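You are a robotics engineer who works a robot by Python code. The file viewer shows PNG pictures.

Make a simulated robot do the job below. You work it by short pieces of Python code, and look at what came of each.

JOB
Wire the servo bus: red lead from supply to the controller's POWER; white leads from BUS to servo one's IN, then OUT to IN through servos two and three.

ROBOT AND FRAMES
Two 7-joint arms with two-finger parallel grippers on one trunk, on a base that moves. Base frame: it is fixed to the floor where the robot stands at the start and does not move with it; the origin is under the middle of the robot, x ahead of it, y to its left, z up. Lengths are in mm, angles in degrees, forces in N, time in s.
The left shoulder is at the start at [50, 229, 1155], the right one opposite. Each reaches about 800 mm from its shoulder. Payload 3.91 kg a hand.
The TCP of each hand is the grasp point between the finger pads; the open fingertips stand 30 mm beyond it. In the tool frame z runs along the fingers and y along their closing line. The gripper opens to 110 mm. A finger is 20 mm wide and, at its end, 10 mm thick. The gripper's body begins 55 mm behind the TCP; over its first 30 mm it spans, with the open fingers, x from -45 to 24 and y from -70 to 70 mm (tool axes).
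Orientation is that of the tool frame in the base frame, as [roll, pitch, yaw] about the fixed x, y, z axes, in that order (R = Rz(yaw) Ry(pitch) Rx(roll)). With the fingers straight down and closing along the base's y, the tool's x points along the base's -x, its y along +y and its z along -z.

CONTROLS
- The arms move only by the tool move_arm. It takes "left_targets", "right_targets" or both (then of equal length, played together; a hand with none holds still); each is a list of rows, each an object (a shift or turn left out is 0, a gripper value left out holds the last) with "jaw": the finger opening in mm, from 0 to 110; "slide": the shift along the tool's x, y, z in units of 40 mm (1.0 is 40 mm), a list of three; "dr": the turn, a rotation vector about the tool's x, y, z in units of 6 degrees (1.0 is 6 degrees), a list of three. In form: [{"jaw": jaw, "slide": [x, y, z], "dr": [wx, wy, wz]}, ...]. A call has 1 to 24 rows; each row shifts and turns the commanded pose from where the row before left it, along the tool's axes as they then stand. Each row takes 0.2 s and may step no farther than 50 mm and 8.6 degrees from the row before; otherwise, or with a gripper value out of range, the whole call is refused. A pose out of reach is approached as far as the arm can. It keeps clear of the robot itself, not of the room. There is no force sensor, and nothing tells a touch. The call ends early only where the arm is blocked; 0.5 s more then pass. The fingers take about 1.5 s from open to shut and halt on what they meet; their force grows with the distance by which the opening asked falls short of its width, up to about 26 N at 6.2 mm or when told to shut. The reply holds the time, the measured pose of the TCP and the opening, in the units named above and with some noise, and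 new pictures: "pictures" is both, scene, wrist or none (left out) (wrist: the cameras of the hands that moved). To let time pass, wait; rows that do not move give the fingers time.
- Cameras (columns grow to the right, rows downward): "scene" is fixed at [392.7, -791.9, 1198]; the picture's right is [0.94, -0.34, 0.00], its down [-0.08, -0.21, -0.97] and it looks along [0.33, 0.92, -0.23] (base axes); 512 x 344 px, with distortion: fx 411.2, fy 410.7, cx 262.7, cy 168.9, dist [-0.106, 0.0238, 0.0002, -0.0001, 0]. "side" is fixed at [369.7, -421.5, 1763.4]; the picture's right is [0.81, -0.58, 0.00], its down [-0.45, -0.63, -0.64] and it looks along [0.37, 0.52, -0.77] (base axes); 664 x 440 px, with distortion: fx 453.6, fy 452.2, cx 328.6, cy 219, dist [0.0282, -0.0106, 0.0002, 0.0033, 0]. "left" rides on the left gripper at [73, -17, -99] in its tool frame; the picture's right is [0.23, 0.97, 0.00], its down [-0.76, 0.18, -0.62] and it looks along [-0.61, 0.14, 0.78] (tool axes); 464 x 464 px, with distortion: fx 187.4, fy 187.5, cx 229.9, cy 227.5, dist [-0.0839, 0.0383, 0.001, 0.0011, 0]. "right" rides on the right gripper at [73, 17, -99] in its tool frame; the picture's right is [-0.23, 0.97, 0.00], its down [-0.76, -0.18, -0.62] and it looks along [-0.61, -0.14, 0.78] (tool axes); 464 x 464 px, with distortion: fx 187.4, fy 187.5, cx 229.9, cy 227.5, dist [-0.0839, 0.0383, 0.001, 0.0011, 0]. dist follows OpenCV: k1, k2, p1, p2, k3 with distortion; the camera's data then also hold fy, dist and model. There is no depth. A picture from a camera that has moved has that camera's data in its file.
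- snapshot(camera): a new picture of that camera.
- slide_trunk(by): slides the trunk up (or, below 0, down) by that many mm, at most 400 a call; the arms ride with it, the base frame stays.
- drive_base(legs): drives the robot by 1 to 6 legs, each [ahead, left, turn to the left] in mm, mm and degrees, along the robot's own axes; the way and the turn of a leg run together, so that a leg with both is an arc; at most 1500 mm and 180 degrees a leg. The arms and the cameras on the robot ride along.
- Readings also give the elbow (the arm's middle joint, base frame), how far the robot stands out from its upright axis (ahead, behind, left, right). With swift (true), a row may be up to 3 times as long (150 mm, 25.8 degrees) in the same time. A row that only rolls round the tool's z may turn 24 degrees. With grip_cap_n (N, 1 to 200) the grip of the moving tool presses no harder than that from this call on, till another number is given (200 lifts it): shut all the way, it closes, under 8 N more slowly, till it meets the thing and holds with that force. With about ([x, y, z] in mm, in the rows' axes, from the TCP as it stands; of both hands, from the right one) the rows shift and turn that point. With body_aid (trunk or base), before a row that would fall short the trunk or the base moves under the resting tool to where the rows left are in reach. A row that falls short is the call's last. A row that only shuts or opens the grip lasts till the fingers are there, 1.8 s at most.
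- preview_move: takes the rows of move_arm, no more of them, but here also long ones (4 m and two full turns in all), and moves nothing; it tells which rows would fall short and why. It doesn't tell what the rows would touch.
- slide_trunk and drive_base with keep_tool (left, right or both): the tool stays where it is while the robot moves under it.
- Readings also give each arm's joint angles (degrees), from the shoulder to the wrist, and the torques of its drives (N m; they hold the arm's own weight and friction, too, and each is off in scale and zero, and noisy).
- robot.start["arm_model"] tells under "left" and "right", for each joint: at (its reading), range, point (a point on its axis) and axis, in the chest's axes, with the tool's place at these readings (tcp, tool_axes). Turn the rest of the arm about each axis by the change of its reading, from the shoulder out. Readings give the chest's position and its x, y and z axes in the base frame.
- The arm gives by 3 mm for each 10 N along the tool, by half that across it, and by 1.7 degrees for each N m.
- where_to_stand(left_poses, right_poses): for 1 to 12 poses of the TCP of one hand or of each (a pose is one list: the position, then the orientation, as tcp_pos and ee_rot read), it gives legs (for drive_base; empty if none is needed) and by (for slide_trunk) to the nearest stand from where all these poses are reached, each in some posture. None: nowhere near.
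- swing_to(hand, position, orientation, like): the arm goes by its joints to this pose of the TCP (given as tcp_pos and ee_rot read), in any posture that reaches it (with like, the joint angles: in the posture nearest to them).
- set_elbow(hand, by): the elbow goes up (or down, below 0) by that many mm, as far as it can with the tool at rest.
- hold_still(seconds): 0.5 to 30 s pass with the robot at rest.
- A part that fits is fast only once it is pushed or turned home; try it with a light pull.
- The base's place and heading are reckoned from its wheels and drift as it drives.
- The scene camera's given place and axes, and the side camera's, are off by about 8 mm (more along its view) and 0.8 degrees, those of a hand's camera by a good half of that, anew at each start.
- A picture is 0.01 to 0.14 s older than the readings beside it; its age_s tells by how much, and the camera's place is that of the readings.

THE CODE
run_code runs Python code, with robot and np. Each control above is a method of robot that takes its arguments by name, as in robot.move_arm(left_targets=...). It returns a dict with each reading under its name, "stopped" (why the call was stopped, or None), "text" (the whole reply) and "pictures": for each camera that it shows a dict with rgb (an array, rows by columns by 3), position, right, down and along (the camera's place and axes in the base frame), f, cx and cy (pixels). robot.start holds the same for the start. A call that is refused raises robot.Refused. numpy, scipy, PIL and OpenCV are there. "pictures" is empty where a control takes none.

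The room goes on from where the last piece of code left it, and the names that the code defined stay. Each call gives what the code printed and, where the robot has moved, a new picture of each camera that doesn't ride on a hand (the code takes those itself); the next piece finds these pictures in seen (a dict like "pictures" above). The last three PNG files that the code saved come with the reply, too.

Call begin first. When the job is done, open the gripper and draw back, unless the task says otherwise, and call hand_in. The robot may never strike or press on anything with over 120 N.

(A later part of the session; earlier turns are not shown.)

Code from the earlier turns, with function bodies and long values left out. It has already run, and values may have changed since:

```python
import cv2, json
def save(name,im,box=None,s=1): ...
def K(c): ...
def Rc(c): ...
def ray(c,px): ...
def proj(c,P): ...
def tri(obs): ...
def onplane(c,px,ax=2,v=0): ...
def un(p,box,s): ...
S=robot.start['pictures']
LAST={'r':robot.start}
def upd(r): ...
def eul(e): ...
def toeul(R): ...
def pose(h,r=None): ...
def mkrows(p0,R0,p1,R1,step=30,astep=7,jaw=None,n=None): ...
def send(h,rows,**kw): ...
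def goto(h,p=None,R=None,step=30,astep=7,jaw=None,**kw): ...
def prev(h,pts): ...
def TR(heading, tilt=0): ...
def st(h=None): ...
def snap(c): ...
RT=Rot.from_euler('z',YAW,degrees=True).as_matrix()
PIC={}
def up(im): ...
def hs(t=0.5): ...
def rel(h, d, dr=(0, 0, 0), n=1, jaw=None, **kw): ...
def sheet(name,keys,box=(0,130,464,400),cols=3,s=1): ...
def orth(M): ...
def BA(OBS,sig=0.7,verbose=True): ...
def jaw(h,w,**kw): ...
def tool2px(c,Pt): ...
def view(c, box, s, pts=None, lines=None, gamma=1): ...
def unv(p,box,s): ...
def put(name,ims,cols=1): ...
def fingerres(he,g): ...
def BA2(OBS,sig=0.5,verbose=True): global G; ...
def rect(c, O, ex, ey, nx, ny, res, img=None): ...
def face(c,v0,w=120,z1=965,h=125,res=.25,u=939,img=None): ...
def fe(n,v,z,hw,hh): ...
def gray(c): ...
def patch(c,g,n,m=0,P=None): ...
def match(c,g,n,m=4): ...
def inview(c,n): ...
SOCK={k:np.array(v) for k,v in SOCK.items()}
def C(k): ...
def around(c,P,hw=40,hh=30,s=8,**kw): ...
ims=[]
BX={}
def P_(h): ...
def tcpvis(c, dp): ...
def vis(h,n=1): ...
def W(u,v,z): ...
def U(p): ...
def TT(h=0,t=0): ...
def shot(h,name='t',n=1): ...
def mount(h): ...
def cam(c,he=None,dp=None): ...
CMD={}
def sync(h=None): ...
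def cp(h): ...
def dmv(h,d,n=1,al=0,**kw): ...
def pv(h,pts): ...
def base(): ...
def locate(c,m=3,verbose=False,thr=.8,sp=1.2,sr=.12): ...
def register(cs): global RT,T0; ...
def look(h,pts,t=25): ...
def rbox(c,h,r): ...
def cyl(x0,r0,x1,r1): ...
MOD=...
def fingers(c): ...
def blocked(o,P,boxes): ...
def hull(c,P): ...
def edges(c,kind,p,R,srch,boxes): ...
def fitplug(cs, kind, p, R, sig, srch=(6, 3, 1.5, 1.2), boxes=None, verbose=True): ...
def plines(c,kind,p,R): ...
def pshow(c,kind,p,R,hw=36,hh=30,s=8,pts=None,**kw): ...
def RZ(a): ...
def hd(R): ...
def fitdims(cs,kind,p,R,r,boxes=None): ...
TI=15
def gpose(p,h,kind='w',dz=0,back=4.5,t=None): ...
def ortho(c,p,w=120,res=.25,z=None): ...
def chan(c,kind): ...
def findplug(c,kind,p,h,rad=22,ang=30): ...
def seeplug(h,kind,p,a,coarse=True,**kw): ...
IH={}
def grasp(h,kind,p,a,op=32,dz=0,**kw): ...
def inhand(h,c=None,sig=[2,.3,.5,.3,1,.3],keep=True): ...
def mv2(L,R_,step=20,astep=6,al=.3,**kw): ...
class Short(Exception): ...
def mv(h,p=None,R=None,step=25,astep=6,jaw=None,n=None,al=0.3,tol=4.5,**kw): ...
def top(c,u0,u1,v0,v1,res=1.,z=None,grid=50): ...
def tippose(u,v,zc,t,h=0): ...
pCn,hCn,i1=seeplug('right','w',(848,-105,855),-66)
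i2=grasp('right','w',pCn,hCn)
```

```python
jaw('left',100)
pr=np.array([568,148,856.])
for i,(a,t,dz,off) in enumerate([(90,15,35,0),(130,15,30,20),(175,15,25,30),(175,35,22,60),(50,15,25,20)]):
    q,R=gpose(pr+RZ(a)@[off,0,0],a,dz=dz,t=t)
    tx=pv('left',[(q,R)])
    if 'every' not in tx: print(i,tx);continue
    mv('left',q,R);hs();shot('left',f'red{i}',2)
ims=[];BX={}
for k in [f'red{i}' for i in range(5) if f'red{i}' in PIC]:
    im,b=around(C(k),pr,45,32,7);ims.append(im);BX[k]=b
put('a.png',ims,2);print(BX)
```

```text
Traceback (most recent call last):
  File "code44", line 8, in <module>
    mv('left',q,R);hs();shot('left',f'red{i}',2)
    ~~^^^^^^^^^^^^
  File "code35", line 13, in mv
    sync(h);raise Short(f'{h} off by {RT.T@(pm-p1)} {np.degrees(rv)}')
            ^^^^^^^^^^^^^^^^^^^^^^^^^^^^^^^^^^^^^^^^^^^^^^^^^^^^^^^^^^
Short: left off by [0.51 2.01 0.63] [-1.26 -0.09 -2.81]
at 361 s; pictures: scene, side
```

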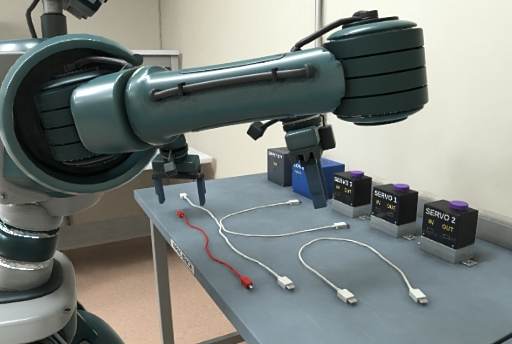

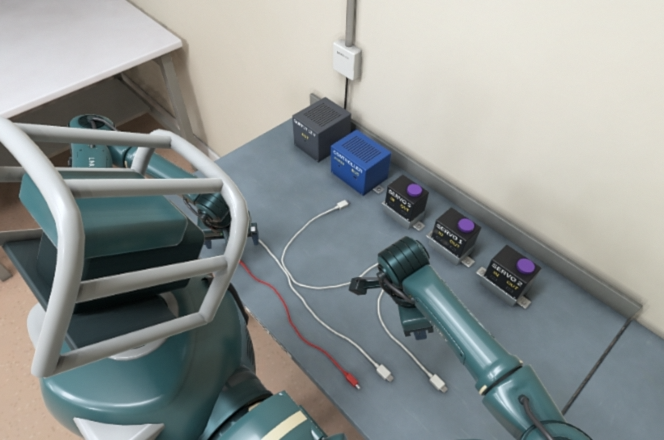

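```python
st('left');print(LAST['r']['text'][-600:]);hs();st('left');sync('left');shot('left','red4',2)
ims=[];BX={}
for k in [f'red{i}' for i in range(5) if f'red{i}' in PIC]:
    im,b=around(C(k),pr,45,32,7);ims.append(im);BX[k]=b
put('a.png',ims,2);print(BX)
```

```text
left [548.1, 233.8, 908.3] [179.5, 15.1, -119.4] 100.3 q [79.6, 71.4, -97.8, 143.6, -118.2, 91.7, -52.9] elbow [385.2, 453.3, 1135.5]
3.0 degrees)
right_tcp_pos: [712.3, -205.6, 1020.5]
right_ee_rot: [179.9, 14.7, 147.7]
right_gripper_width: 34.0
right_joint angles: [101.4, 45.4, -93.9, 123.0, -94.2, 95.8, -63.4]
right_joint torques: [8.22, -2.31, 4.2, 0.38, -0.14, 0.1, -0.07]
right_elbow: [624.5, -479.1, 1206.5]
left joints allow a turn about the tool's z of: [120.0, -230.0]
trunk travel left (down, up): [-375.0, 128.0]
robot x, y, heading: [295.3, -79.0, 7.4]
stands out: [443.0, 295.0, 574.0, 496.0]
chest position: [291.6, -81.1, 1161.1]
chest axes: [[0.9912, 0.1324, -0.0001], [-0.1324, 0.9912, 0.0001], [0.0001, 0.0, 1.0]]
left [547.9, 233.9, 908.2] [179.6, 15.1, -119.4] 100.3 q [79.6, 71.4, -97.8, 143.5, -118.2, 91.7, -52.7] elbow [385.2, 453.3, 1135.5]
{'red0': (195, 254, 285, 318), 'red1': (185, 269, 275, 333), 'red2': (180, 280, 270, 344), 'red3': (162, 319, 252, 383), 'red4': (185, 270, 275, 334)}
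at 361 s; pictures: scene, side, a.png
```

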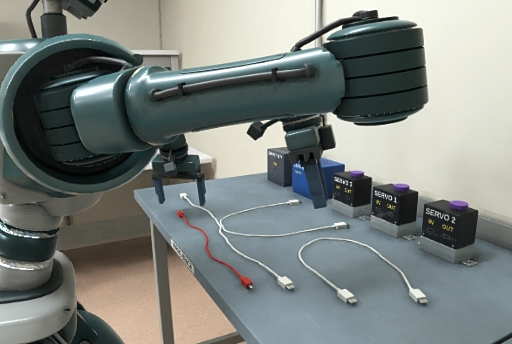

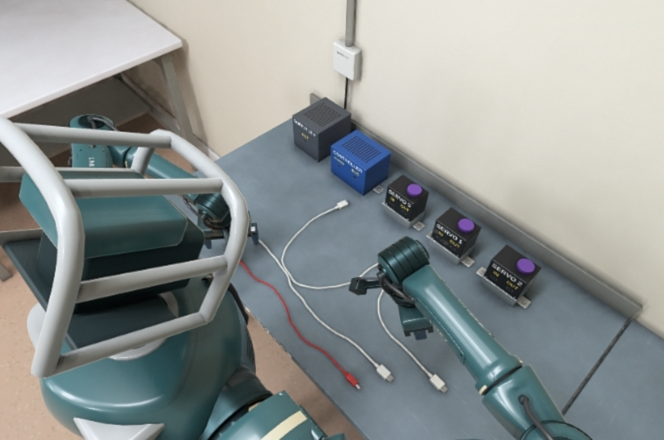

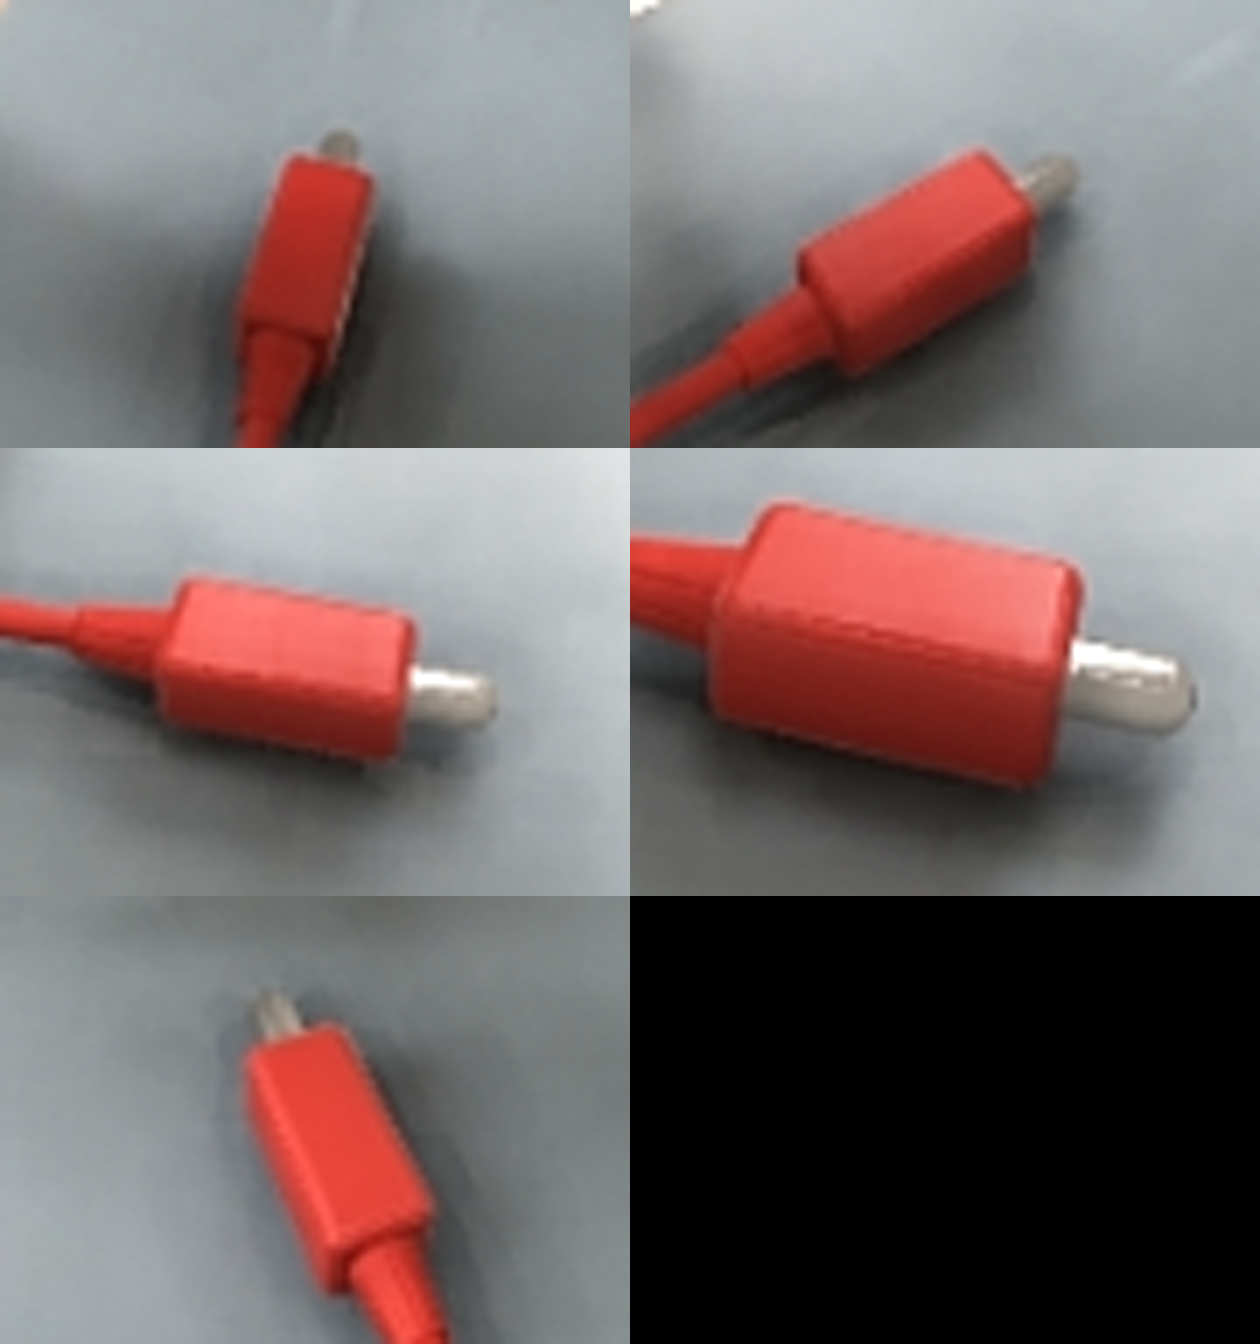

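```python
MOD['r']=dict(body=rbox((0,0,0),(13,6,6),1.6),tip=np.r_[cyl(12.8,2.75,21,2.75),cyl(22,2.3,22.8,1.3)],rel=cyl(-12.75,4.2,-23,2.6),L=22.8,hl=13,hw=6,hh=6)
cs=[C(f'red{i}') for i in range(5)]
p,R=fitplug(cs,'r',pr,RZ(92),[4,4,2,2,2,8]);h0,p,R=fitdims(cs,'r',p,R,1.6)
tp=tri([(C('red1'),unv((1078-630,168),BX['red1'],7)),(C('red2'),unv((497,703-448),BX['red2'],7)),(C('red3'),unv((1197-630,700-448),BX['red3'],7))]);print(tp,(tp[0]-p)@R)
MOD['r'].update(body=rbox((0,0,0),h0,1.6),hl=h0[0],hw=h0[1],hh=h0[2])
put('a.png',[pshow(c,'r',p,R,45,30,7) for c in cs[:4]]);pRf,hRf=p,hd(R)
print(pv('left',[gpose(pRf,hRf,'r',dz=25),gpose(pRf,hRf,'r')]));print(pv('right',[gpose((563,-255,856),-90,'r',dz=25),gpose((563,-255,856),-90,'r')]))
```

```text
fit [-4.32  0.14  0.62  2.91  1.48 -2.78 -0.27  0.02 -0.06 -0.09 -0.61] [73, 16, 96, 50, 111] rms 0.41
1.6 [13.05  5.95  8.  ] bias 0.1126903724440654 [567.76 144.18 855.71] [-2.29  1.72 90.75] rms 0.256
(array([569.36, 166.11, 858.12]), array([1.85, 0.79, 1.45])) [21.82 -2.01  3.  ]
every row is in reach
every row is in reach
at 361 s; pictures: scene, side, a.png
```

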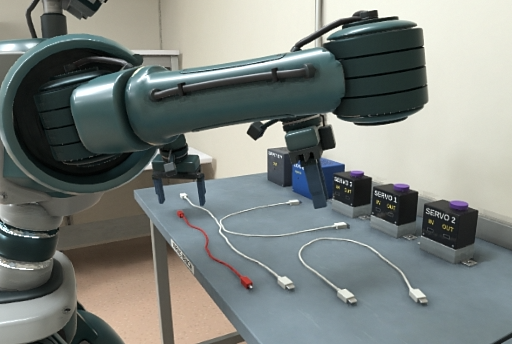

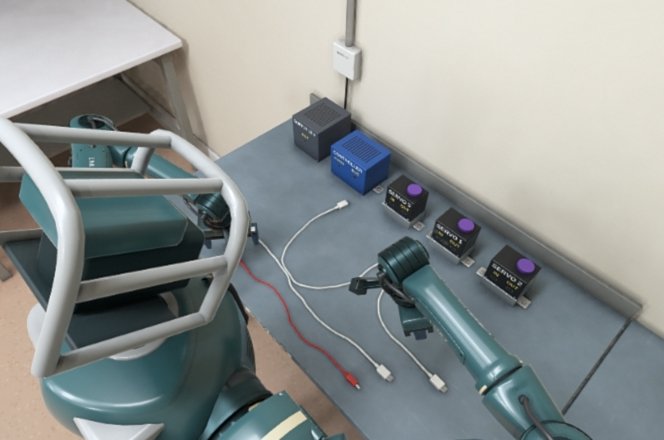

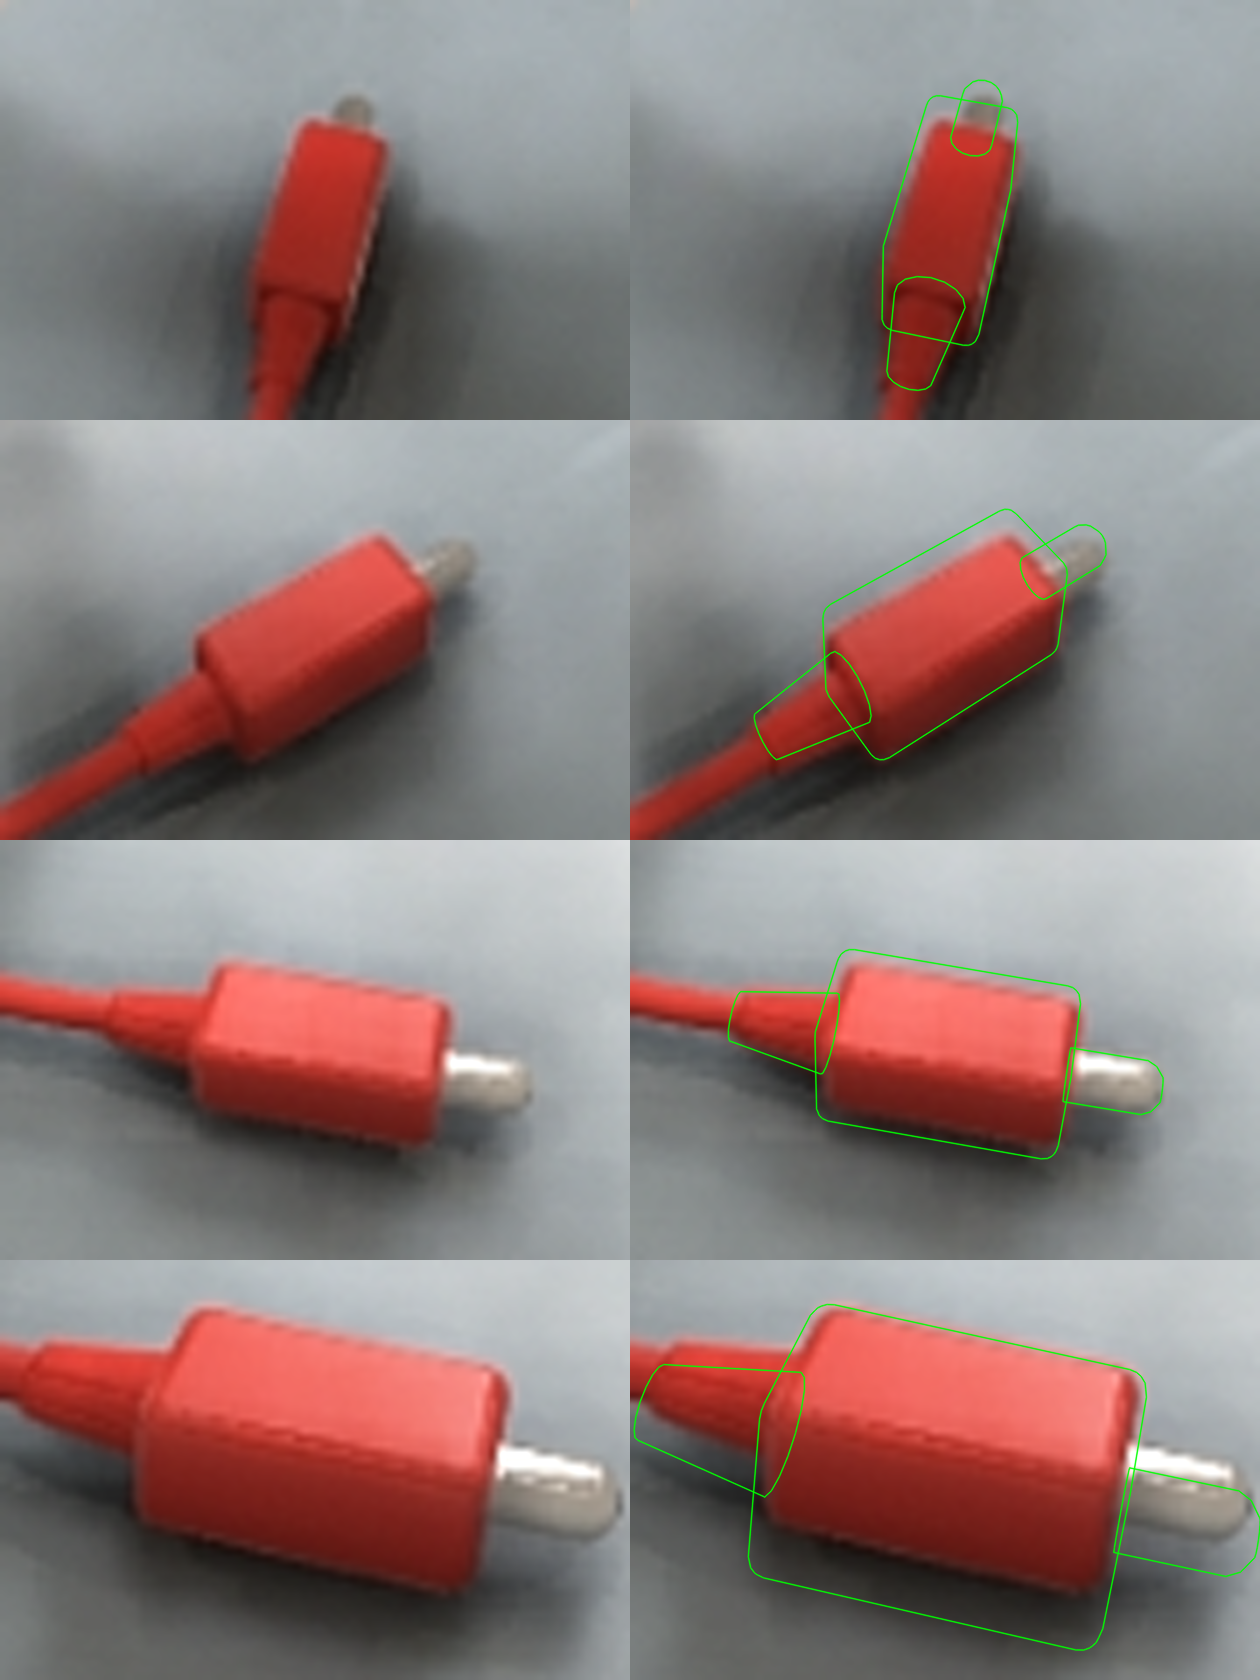

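```python
MOD['r'].update(body=rbox((0,0,0),(12.8,6,6),1.6),hl=12.8,hw=6,hh=6)
ims=[]
for c in cs:
    s,p,a=findplug(c,'r',pr,91,rad=12,ang=9)
    p,R=fitplug([c],'r',p,RZ(a),[4,4,.1,.1,.1,5],srch=(3,2,1.5,1.2));print(p,hd(R),'cam',c['position'])
    p,R=fitplug([c],'r',p,R,[6,6,6,.1,.1,5],srch=(2,1.5,1.2));print('  free z',p,hd(R));ims.append(pshow(c,'r',p,R,45,30,6))
put('a.png',ims)
```

```text
fit [ 0.23  0.03 -0.01 -0.01  0.   -1.29 -0.46] [96] rms 0.21
[567.97 142.23 855.79] 89.70604129106353 cam [580.1   42.17 988.36]
fit [ 3.6   0.46 -4.61  0.    0.   -0.11 -0.15] [93] rms 0.17
  free z [567.53 145.83 851.18] 89.59306589272227
fit [ 0.2   0.34 -0.   -0.    0.    1.59 -0.27] [110] rms 0.15
[569.17 143.21 855.8 ] 89.58820542410223 cam [636.03  92.7  986.36]
fit [ 0.82  1.08 -2.1   0.    0.   -0.04 -0.08] [108] rms 0.14
  free z [568.1  144.04 853.7 ] 89.54677667601526
fit [ 0.24  0.48 -0.    0.   -0.01  1.2  -0.2 ] [119] rms 0.18
[567.53 144.76 855.8 ] 89.19988928553984 cam [643.36 158.25 982.26]
fit [-0.08  0.35 -0.59  0.   -0.01 -0.   -0.14] [119] rms 0.18
  free z [567.18 144.69 855.21] 89.19547099952574
fit [ 0.39  0.13  0.    0.   -0.    1.68 -0.52] [175] rms 0.20
[565.38 143.9  855.8 ] 89.67767946129835 cam [638.13 158.7  940.97]
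fit [ 0.09 -0.46  0.54  0.   -0.   -0.06 -0.63] [173] rms 0.18
  free z [565.84 143.98 856.34] 89.61393872570531
fit [ 0.39 -0.26 -0.01  0.    0.   -1.81 -0.34] [112] rms 0.13
[568.25 143.89 855.79] 89.18811730804637 cam [531.37  72.09 981.07]
fit [ 1.15 -0.56 -1.94 -0.    0.    0.02 -0.16] [110] rms 0.13
  free z [568.83 145.04 853.86] 89.20471089541057
at 361 s; pictures: a.png
```

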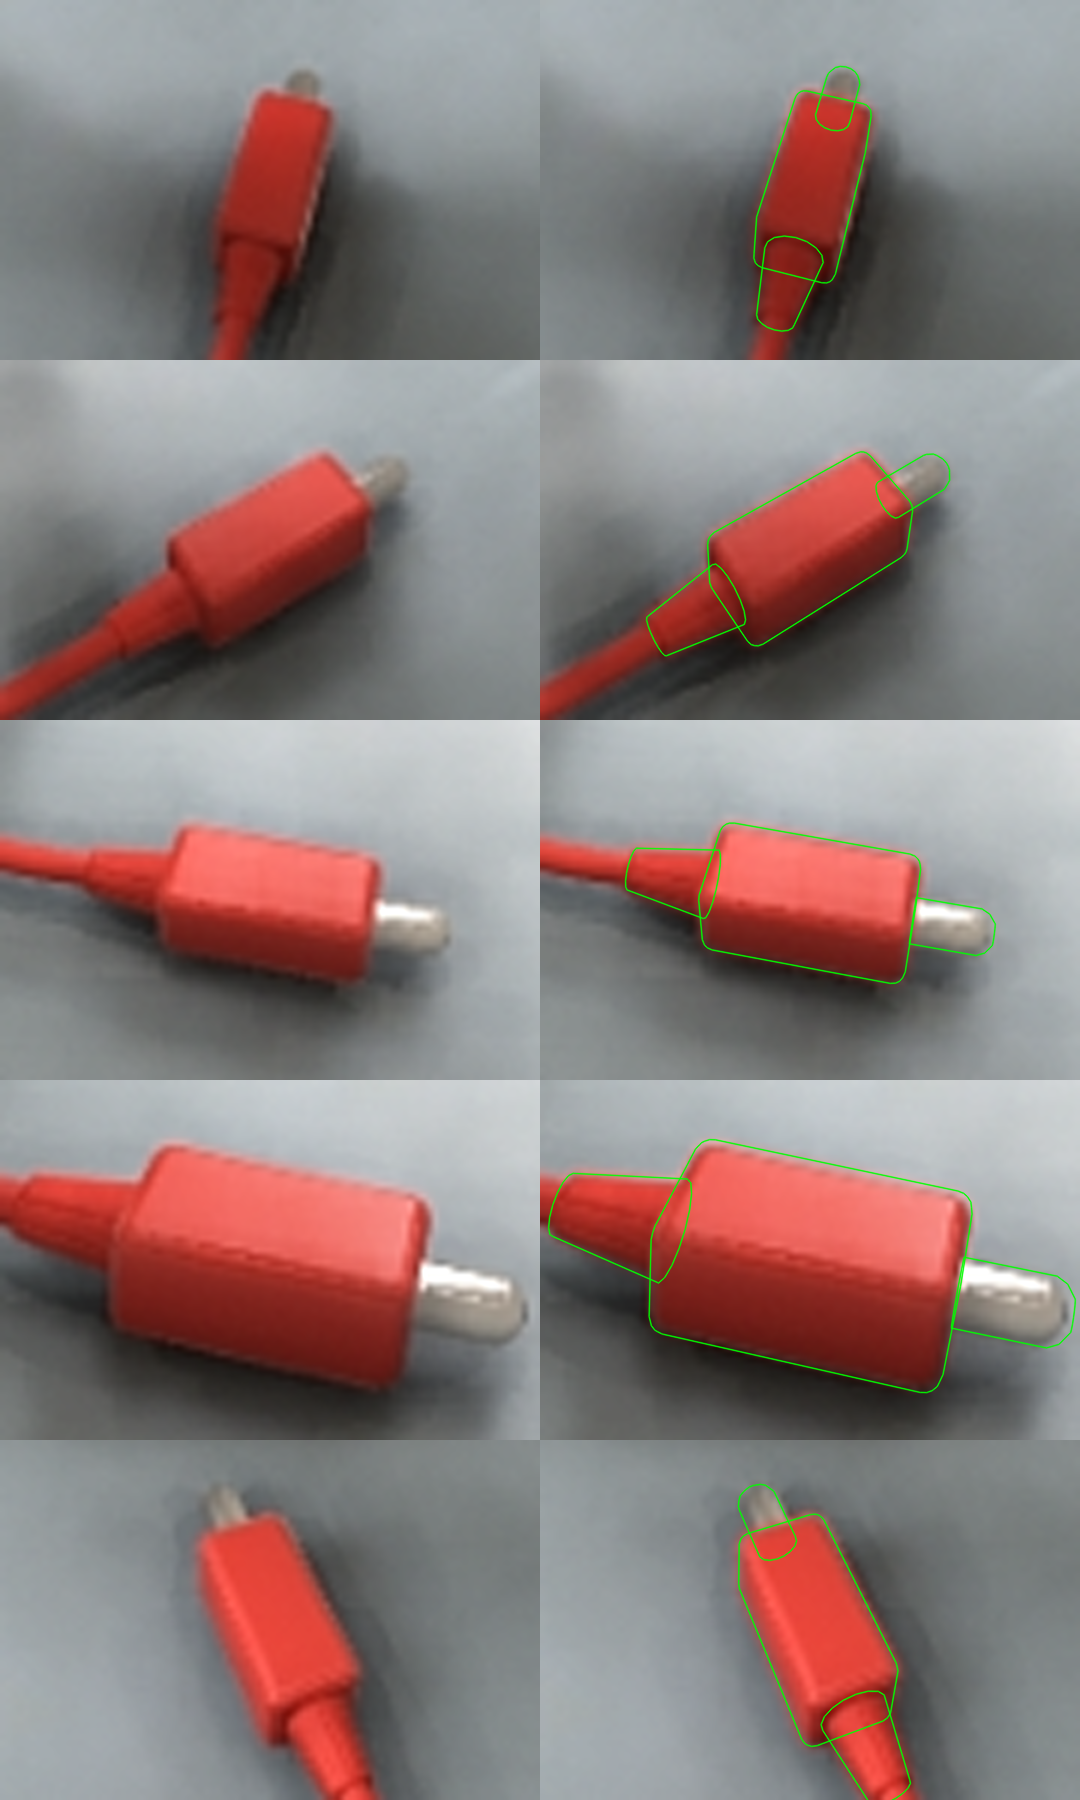

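```python
MOD['r']=dict(body=rbox((0,0,0),(12.7,5.75,5.75),1.6),tip=np.r_[cyl(12.7,2.7,20,2.7),cyl(21.3,2.2,22.2,1.0)],rel=cyl(-12.7,4.1,-23,2.6),L=22.2,hl=12.7,hw=5.75,hh=5.75)
pRf=np.array([567.8,143.8,855.5]);hRf=89.4
mv('left',*gpose(pRf,hRf,'r',dz=25),jaw=40)
mv('right',*gpose((563,-258,856),-90,'r',dz=70),jaw=40);mv('right',*gpose((563,-258,856),-90,'r',dz=25))
pRf,hRf,i1=seeplug('left','r',pRf,hRf);pRn,hRn,i2=seeplug('right','r',(563,-258,856),-90);put('a.png',[i1,i2]);st()
```

```text
coarse 0.94 [568.3  144.8  855.55] 89.4
fit [-0.49  0.27 -0.   -0.    0.    0.1   0.05] [92] rms 0.14
left plug [568.02 144.31 855.55] 89.5
coarse 0.95 [ 564.   -260.5   855.55] -90
fit [ 0.02  0.07 -0.    0.01  0.   -0.82  0.05] [89] rms 0.26
right plug [ 564.07 -260.52  855.55] -90.8
left [544.0, 207.9, 905.4] [179.5, 15.1, -83.1] 39.7 q [77.2, 61.6, -92.9, 139.3, -107.6, 100.3, -12.4] elbow [434.3, 434.4, 1117.2]
right [589.8, -172.3, 909.6] [180.0, 15.1, 97.7] 40.1 q [88.9, 31.2, -103.3, 132.2, -97.0, 95.3, 11.6] elbow [661.7, -410.1, 1146.1]
at 367 s; pictures: scene, side, a.png
```

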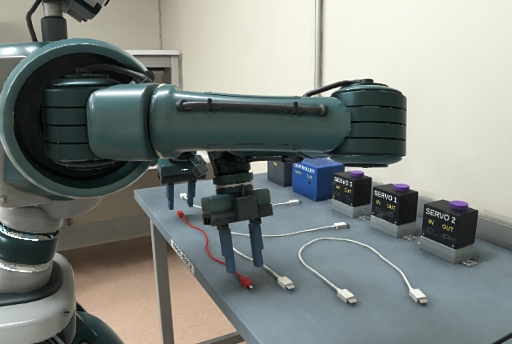

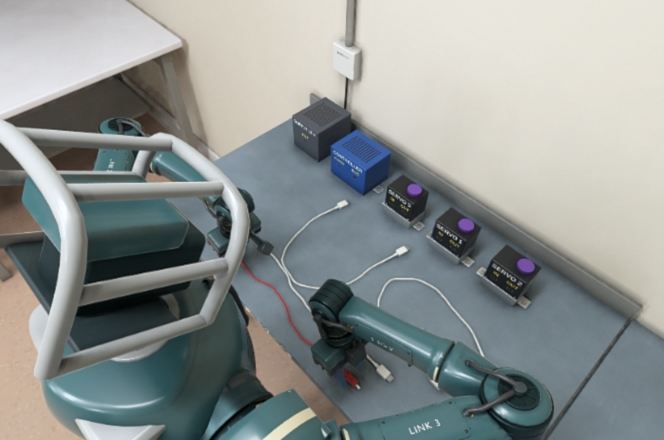

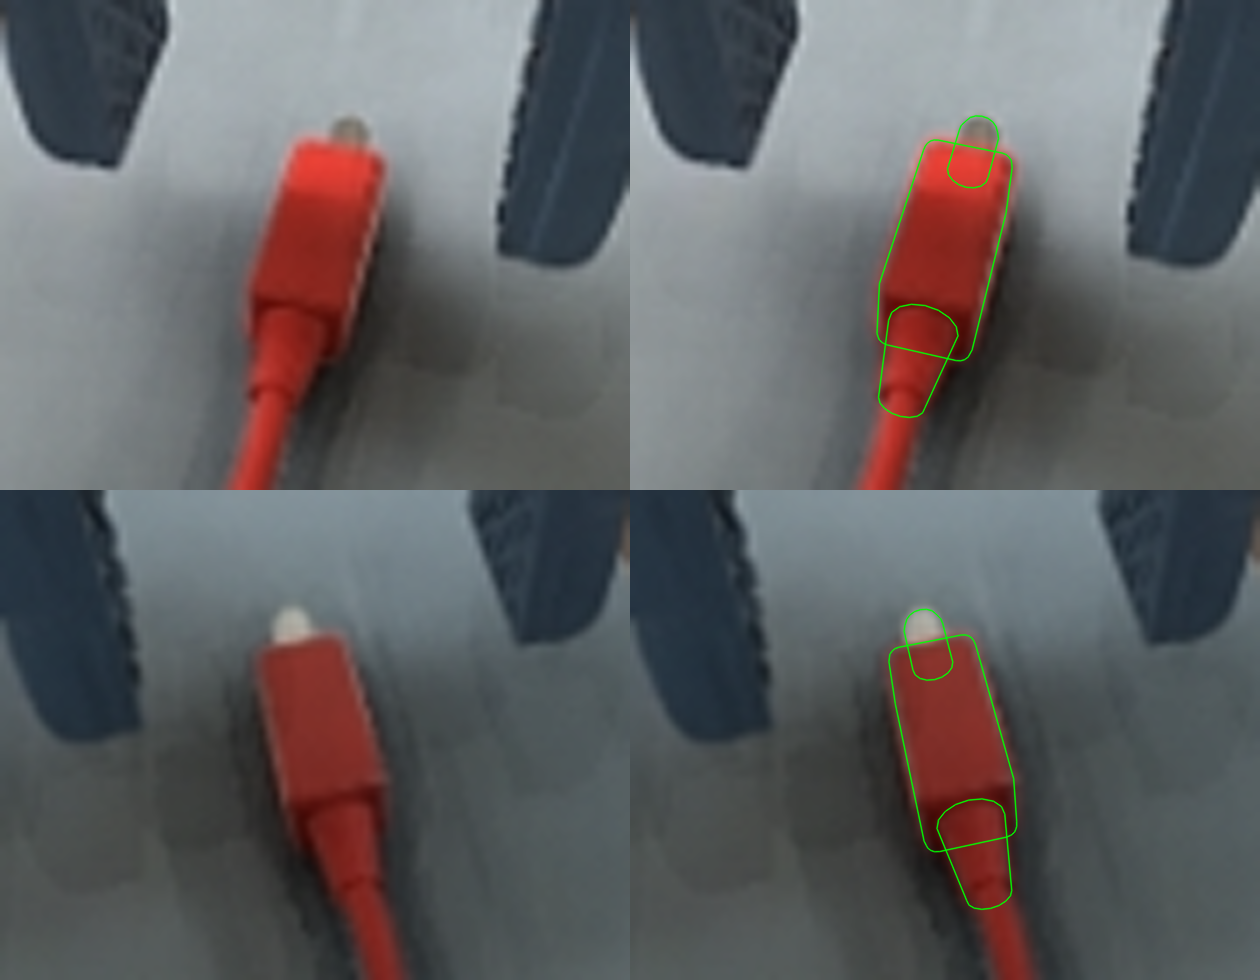

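```python
def grasp(h,kind,p,a,op=None,dz=-3,**kw):
    op=op or 2*MOD[kind]['hw']+14;t=kw.get('t',TI)
    mv(h,*gpose(p,a,kind,dz=12,**kw),jaw=op);jaw(h,op)
    mv(h,*gpose(p,a,kind,dz=dz,**kw),step=5,al=0);hs()
    tgt=gpose(p,a,kind,dz=-1.3,**kw)[0];print(h,'at grasp, off from touch',P_(h)-tgt)
    c=cam(shot(h,'o'+h,2));zc=(c['pt']+c['Rt']@[10,0,30])[2]
    p=np.array([p[0],p[1],zc+MOD[kind]['hh']]);p,R=fitplug([c],kind,p,RZ(a),[3,3,.05,.1,.1,4],srch=(3,2,1.5,1.2))
    q=(p-c['pt'])@c['Rt'];print(' before closing',q,'yaw in hand %.1f'%(hd(R)-a));i1=pshow(c,kind,p,R,45,32,7)
    jaw(h,0);hs();print(' width',LAST['r'][h+'_gripper_width'],'off',P_(h)-tgt)
    c=cam(shot(h,'g'+h,2));q[1]=YC[h];Rq=np.array(TR(0,t)).T
    IH[h]=(q,Rq,kind);return np.vstack([i1,pshow(c,kind,c['pt']+c['Rt']@q,c['Rt']@Rq,45,32,7)])
YC={'left':0.12,'right':-0.65}
i1=grasp('left','r',pRf,hRf);i2=grasp('right','r',pRn,hRn);put('a.png',[i1,i2])
```

```text
left at grasp, off from touch [-0.43 -1.5   0.23]
fit [-1.12 -0.27 -0.   -0.    0.    0.48 -0.01] [97] rms 0.20
 before closing [-0.96 -0.23 27.  ] yaw in hand 0.5
 width 10.7 off [-1.41 -0.56 -0.07]
right at grasp, off from touch [ 1.06 -0.98 -0.07]
fit [ 0.68 -0.75 -0.    0.    0.   -0.01 -0.05] [94] rms 0.23
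 before closing [-1.97 -2.19 27.25] yaw in hand -0.0
 width 10.8 off [ 1.08 -0.89 -0.17]
at 374 s; pictures: scene, side, a.png
```

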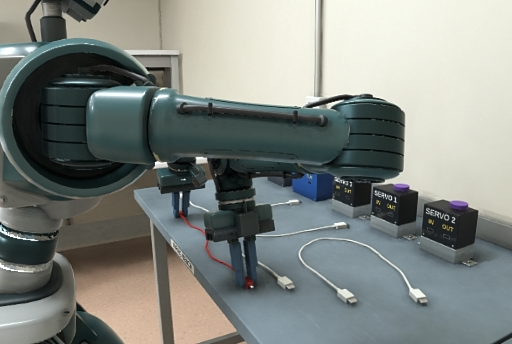

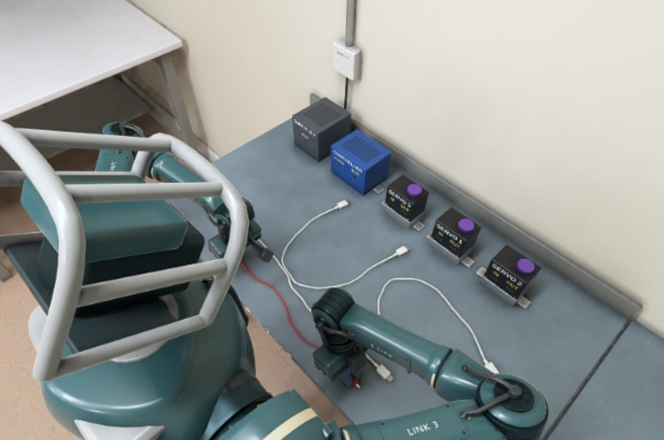

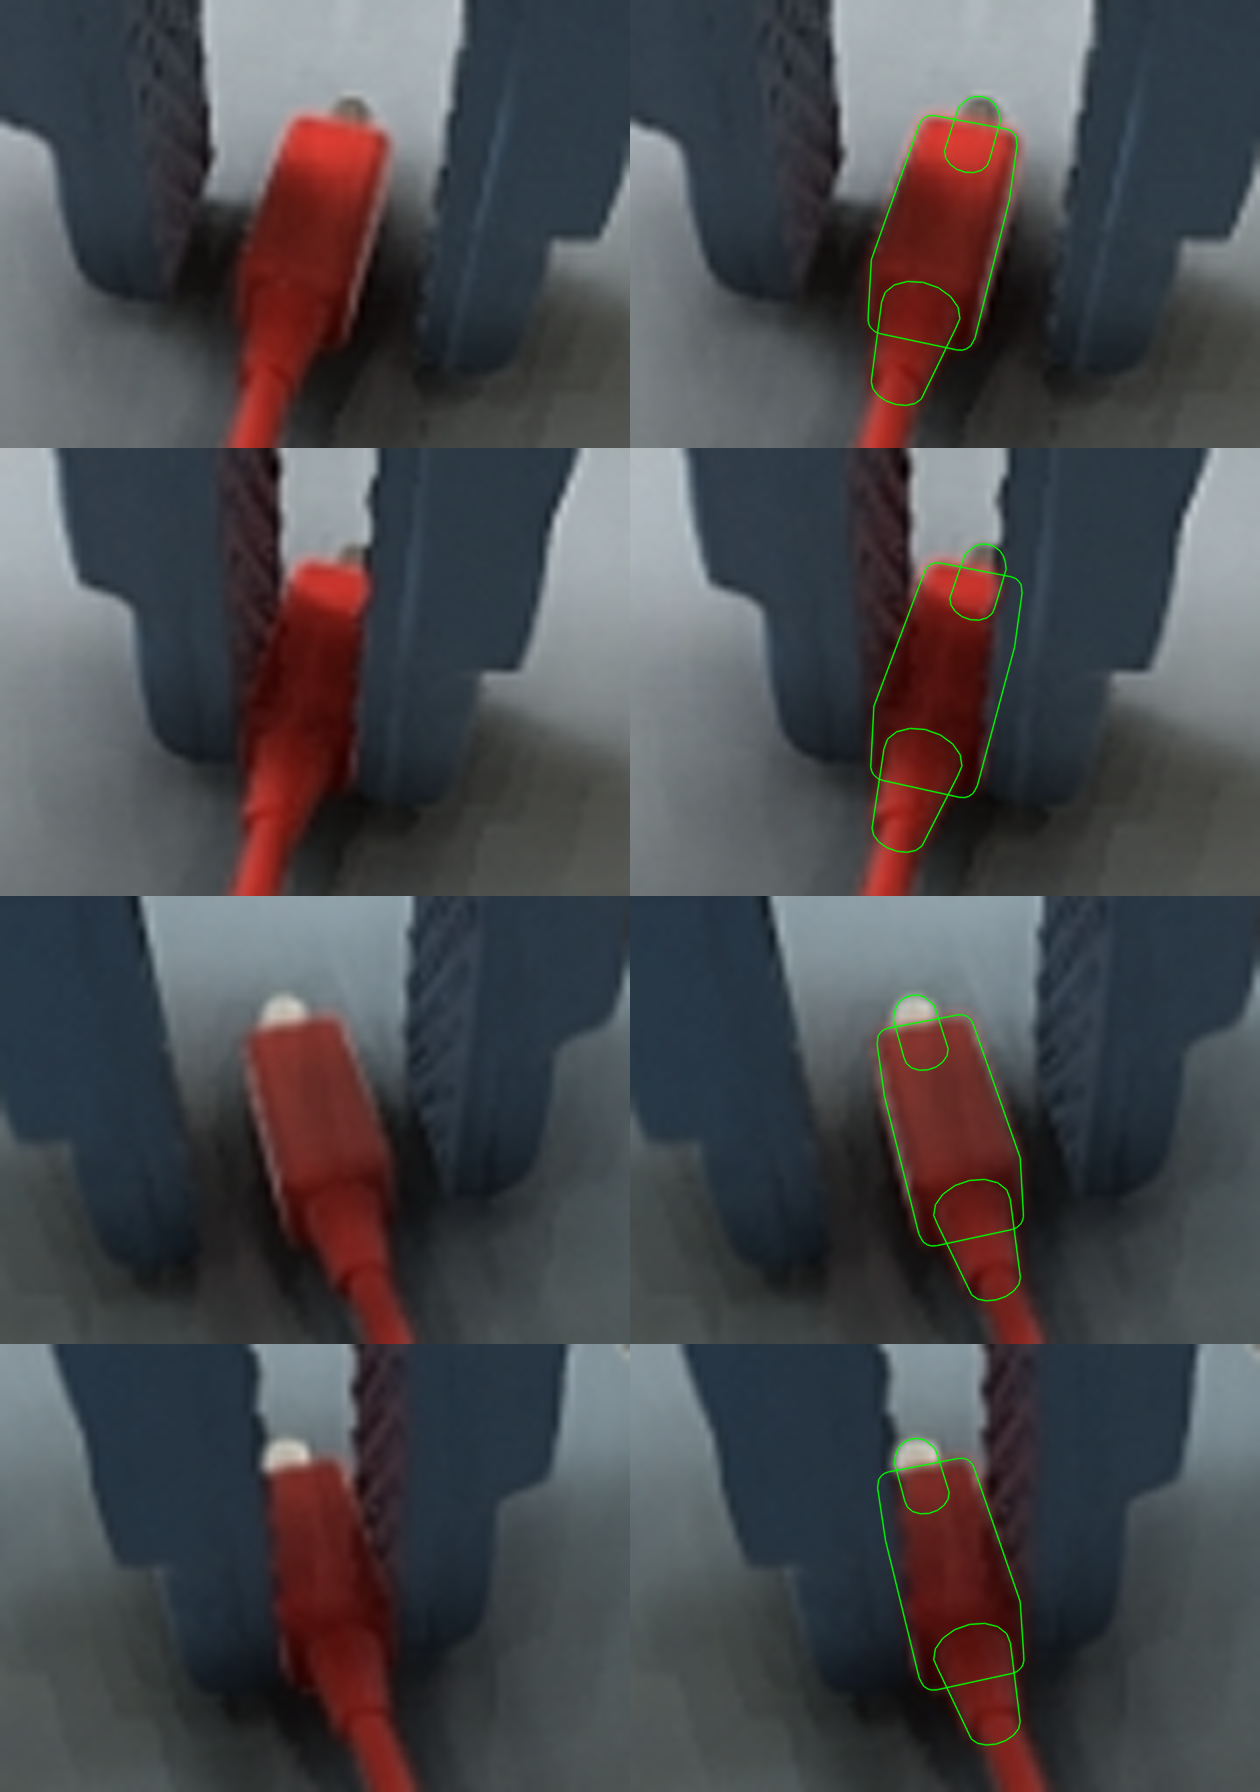

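```python
P,e=tri([(S['scene'],(213,159)),(S['side'],(183,41))]);print('white table corner',U(P),e,U(onplane(S['scene'],(0,181),2,P[2])))
mv2(gpose((575,141,856),89,'r',dz=15),gpose((570,-257,856),-90,'r',dz=15),step=8)
mv2(gpose((610,130,856),80,'r',dz=110),gpose((610,-246,856),-80,'r',dz=110),step=15)
mv2(gpose((700,80,856),45,'r',dz=140),gpose((700,-210,856),-45,'r',dz=140),step=15)
hs();st();print(LAST['r']['stands out']);put('b.png',[up(snap('left')['rgb']),up(snap('right')['rgb'])],2)
```

```text
white table corner [1104.09 1330.47  728.02] [17.75 17.75] [  10.95 1308.76  728.02]
left [677.0, 162.2, 1021.3] [-179.9, 15.0, -127.2] 10.7 q [96.1, 46.3, -87.1, 119.7, -96.2, 101.1, -62.8] elbow [508.2, 389.4, 1179.6]
right [713.2, -111.5, 1020.1] [-180.0, 15.1, 142.7] 10.7 q [102.1, 26.0, -93.8, 111.1, -90.9, 97.1, -51.0] elbow [668.6, -380.0, 1213.3]
[461.0, 295.0, 499.0, 403.0]
at 380 s; pictures: scene, side, b.png
```

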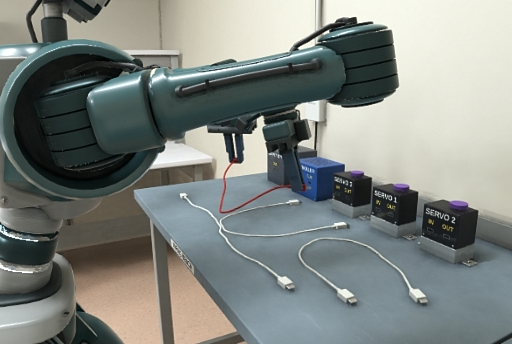

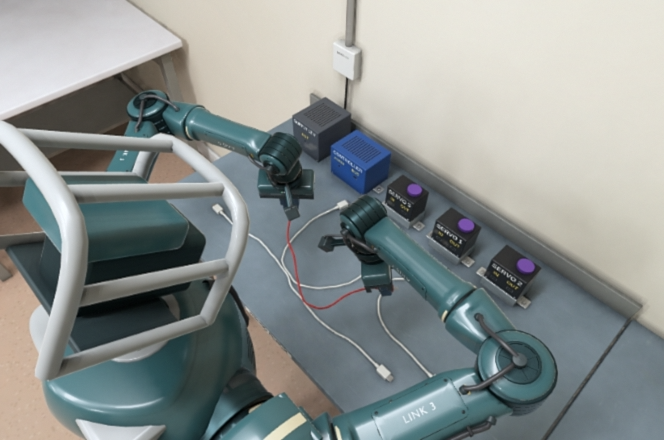

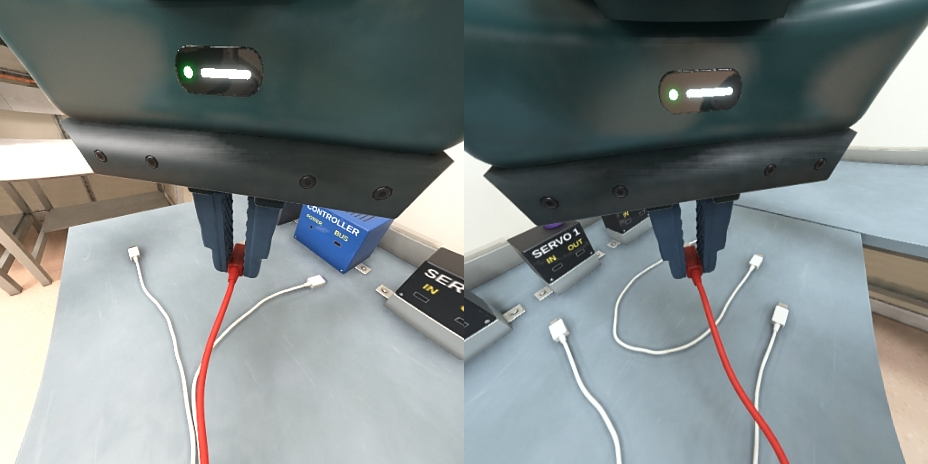

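```python
r=upd(robot.drive_base(legs=[[8,285,0]]));sync();print(base(),P_('left'),P_('right'))
mv2(gpose((830,315,856),10,'r',dz=110),gpose((810,70,856),-25,'r',dz=110),step=15)
mv2(gpose((885,307,856),0,'r',dz=55),gpose((860,80,856),-15,'r',dz=75),step=15)
hs();cs=[shot('left','tl',2),shot('right','tr',2)];register(cs);st()
put('b.png',[cv2.resize(up(c['rgb']),None,fx=1.5,fy=1.5) for c in cs],2)
```

```text
(array([ 287.54,  171.29, 1155.4 ]), np.float64(0.010288541683491026)) [ 702.23  363.02 1021.6 ] [ 701.52   85.02 1021.4 ]
loc [-0.99  4.38  0.26 -0.03  0.02  0.09] 6 rms 0.05
loc [-0.6   5.54 -0.01  0.05 -0.08  0.25] 10 rms 0.06
shift [-0.8   4.96  0.16] dz 0.12689831199753598
left [826.0, 419.2, 938.9] [-179.8, 15.4, -172.4] 10.7 q [86.6, 27.5, -90.4, 78.4, -104.7, 77.7, -127.4] elbow [542.5, 607.6, 1137.7]
right [831.7, 195.9, 958.7] [-179.9, 15.2, 172.7] 10.7 q [93.3, 21.3, -97.3, 80.8, -100.8, 80.6, -104.0] elbow [648.0, -67.3, 1170.0]
at 388 s; pictures: scene, side, b.png
```

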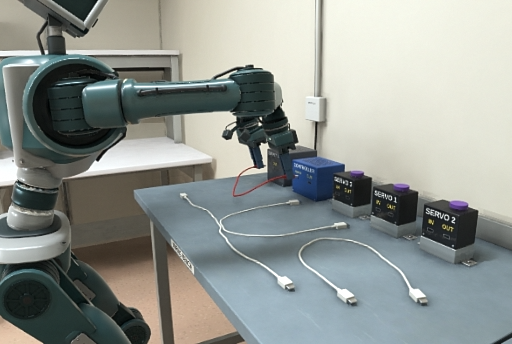

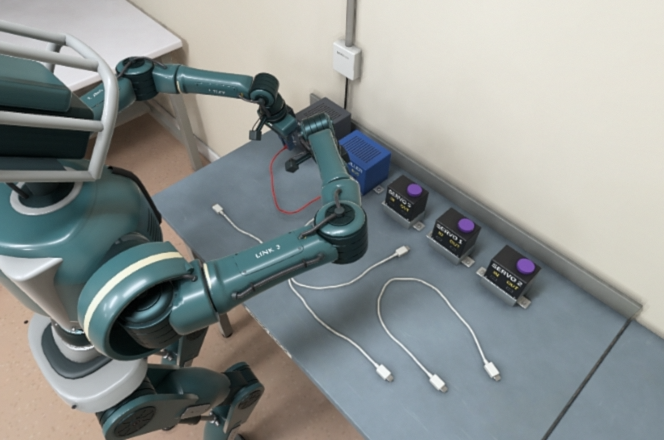

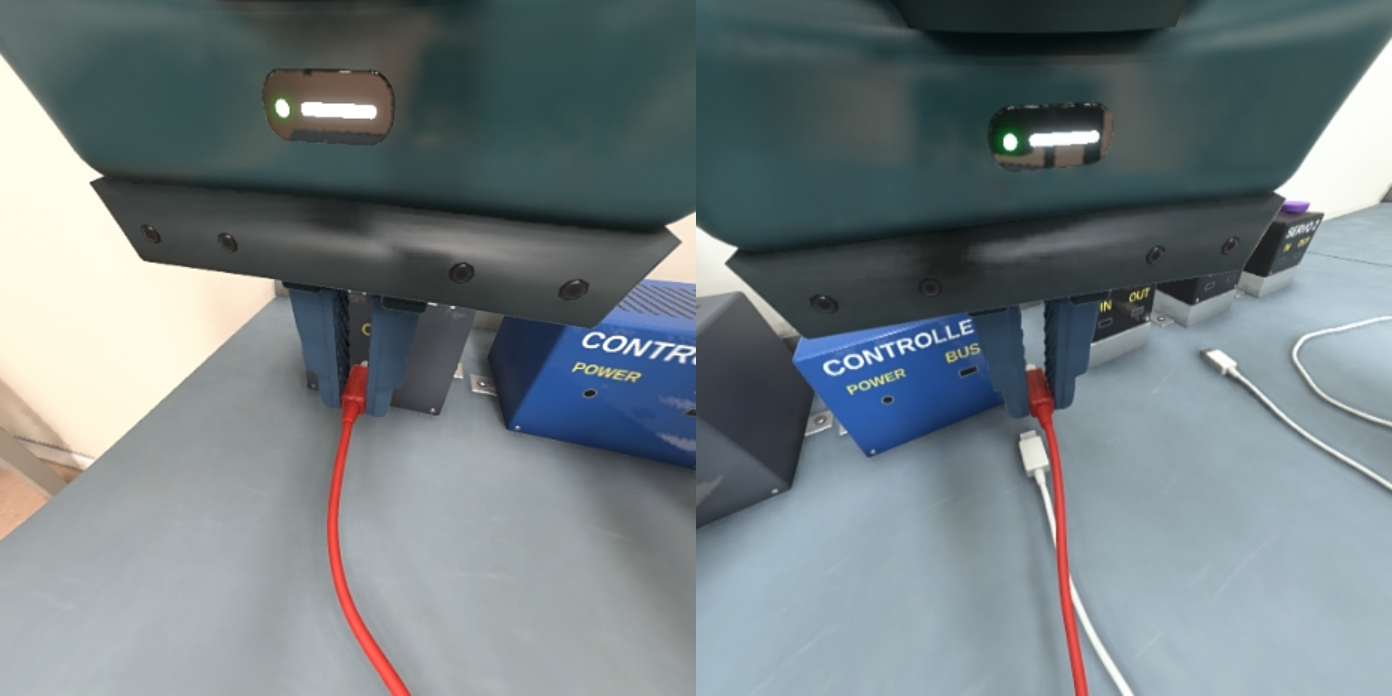

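```python
FY=0.24
def tipT(h):
    q,Rq,kind=IH[h];return q+Rq@[MOD[kind]['L'],0,0]
def meas(h,s,n=2,verbose=True):
    c0=shot(h,'t',n);dp,ob=locate(c0)
    if dp is None: raise Short('no features')
    c=cam(c0,None,dp);e=c['pt']+c['Rt']@tipT(h)-SOCK[s];ang=toeul(c['Rt']@IH[h][1])
    c1=cam(c0);er=c1['pt']+c1['Rt']@tipT(h)-SOCK[s]
    if verbose: print('tip-sock',e,'by readings',er,'cmd',cmdtip(h)-SOCK[s],'ang',ang,len(ob))
    return e,ang,c
def cmdtip(h): return U(CMD[h][0]+CMD[h][1]@tipT(h))
def settip(h,P,R=None,**kw):
    R=CMD[h][1] if R is None else R
    kw.setdefault('al',0);return mv(h,np.array(P)-RT.T@R@tipT(h),R,**kw)
def hview(h,c,s,hw=50,hh=40,sc=6):
    q,Rq,kind=IH[h];a=np.linspace(0,2*np.pi,12,endpoint=False)
    rim=np.c_[0*a,3.55*np.cos(a),3.55*np.sin(a)] if kind=='r' else np.array([[0,y,z] for y in(-6.95,0,6.95) for z in(-3.3,3.3)])
    return pshow(c,kind,c['pt']+c['Rt']@q,c['Rt']@Rq,hw,hh,sc,pts=proj(c,SOCK[s]+rim),gamma=.8)
settip('left',SOCK['sup']+[-8,0,0],TT(FY,15),step=8);hs();e,ang,c=meas('left','sup');locate(PIC['t'],verbose=True);print([n for n,p in locate(PIC['t'])[1]])
put('a.png',[hview('left',c,'sup')]);save('b.png',up(c['rgb']),None,2)
```

```text
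tip-sock [-7.96 -2.18 -0.  ] by readings [-8.14 -1.12 -0.17] cmd [-8.  0. -0.] ang [-0.04 -0.04  0.16] 4
loc [ 0.19 -1.19  0.15 -0.04 -0.01  0.09] 4 rms 0.07
['ctlS1', 'pow', 'supS1', 'supS2']
at 389 s; pictures: scene, side, a.png, b.png
```

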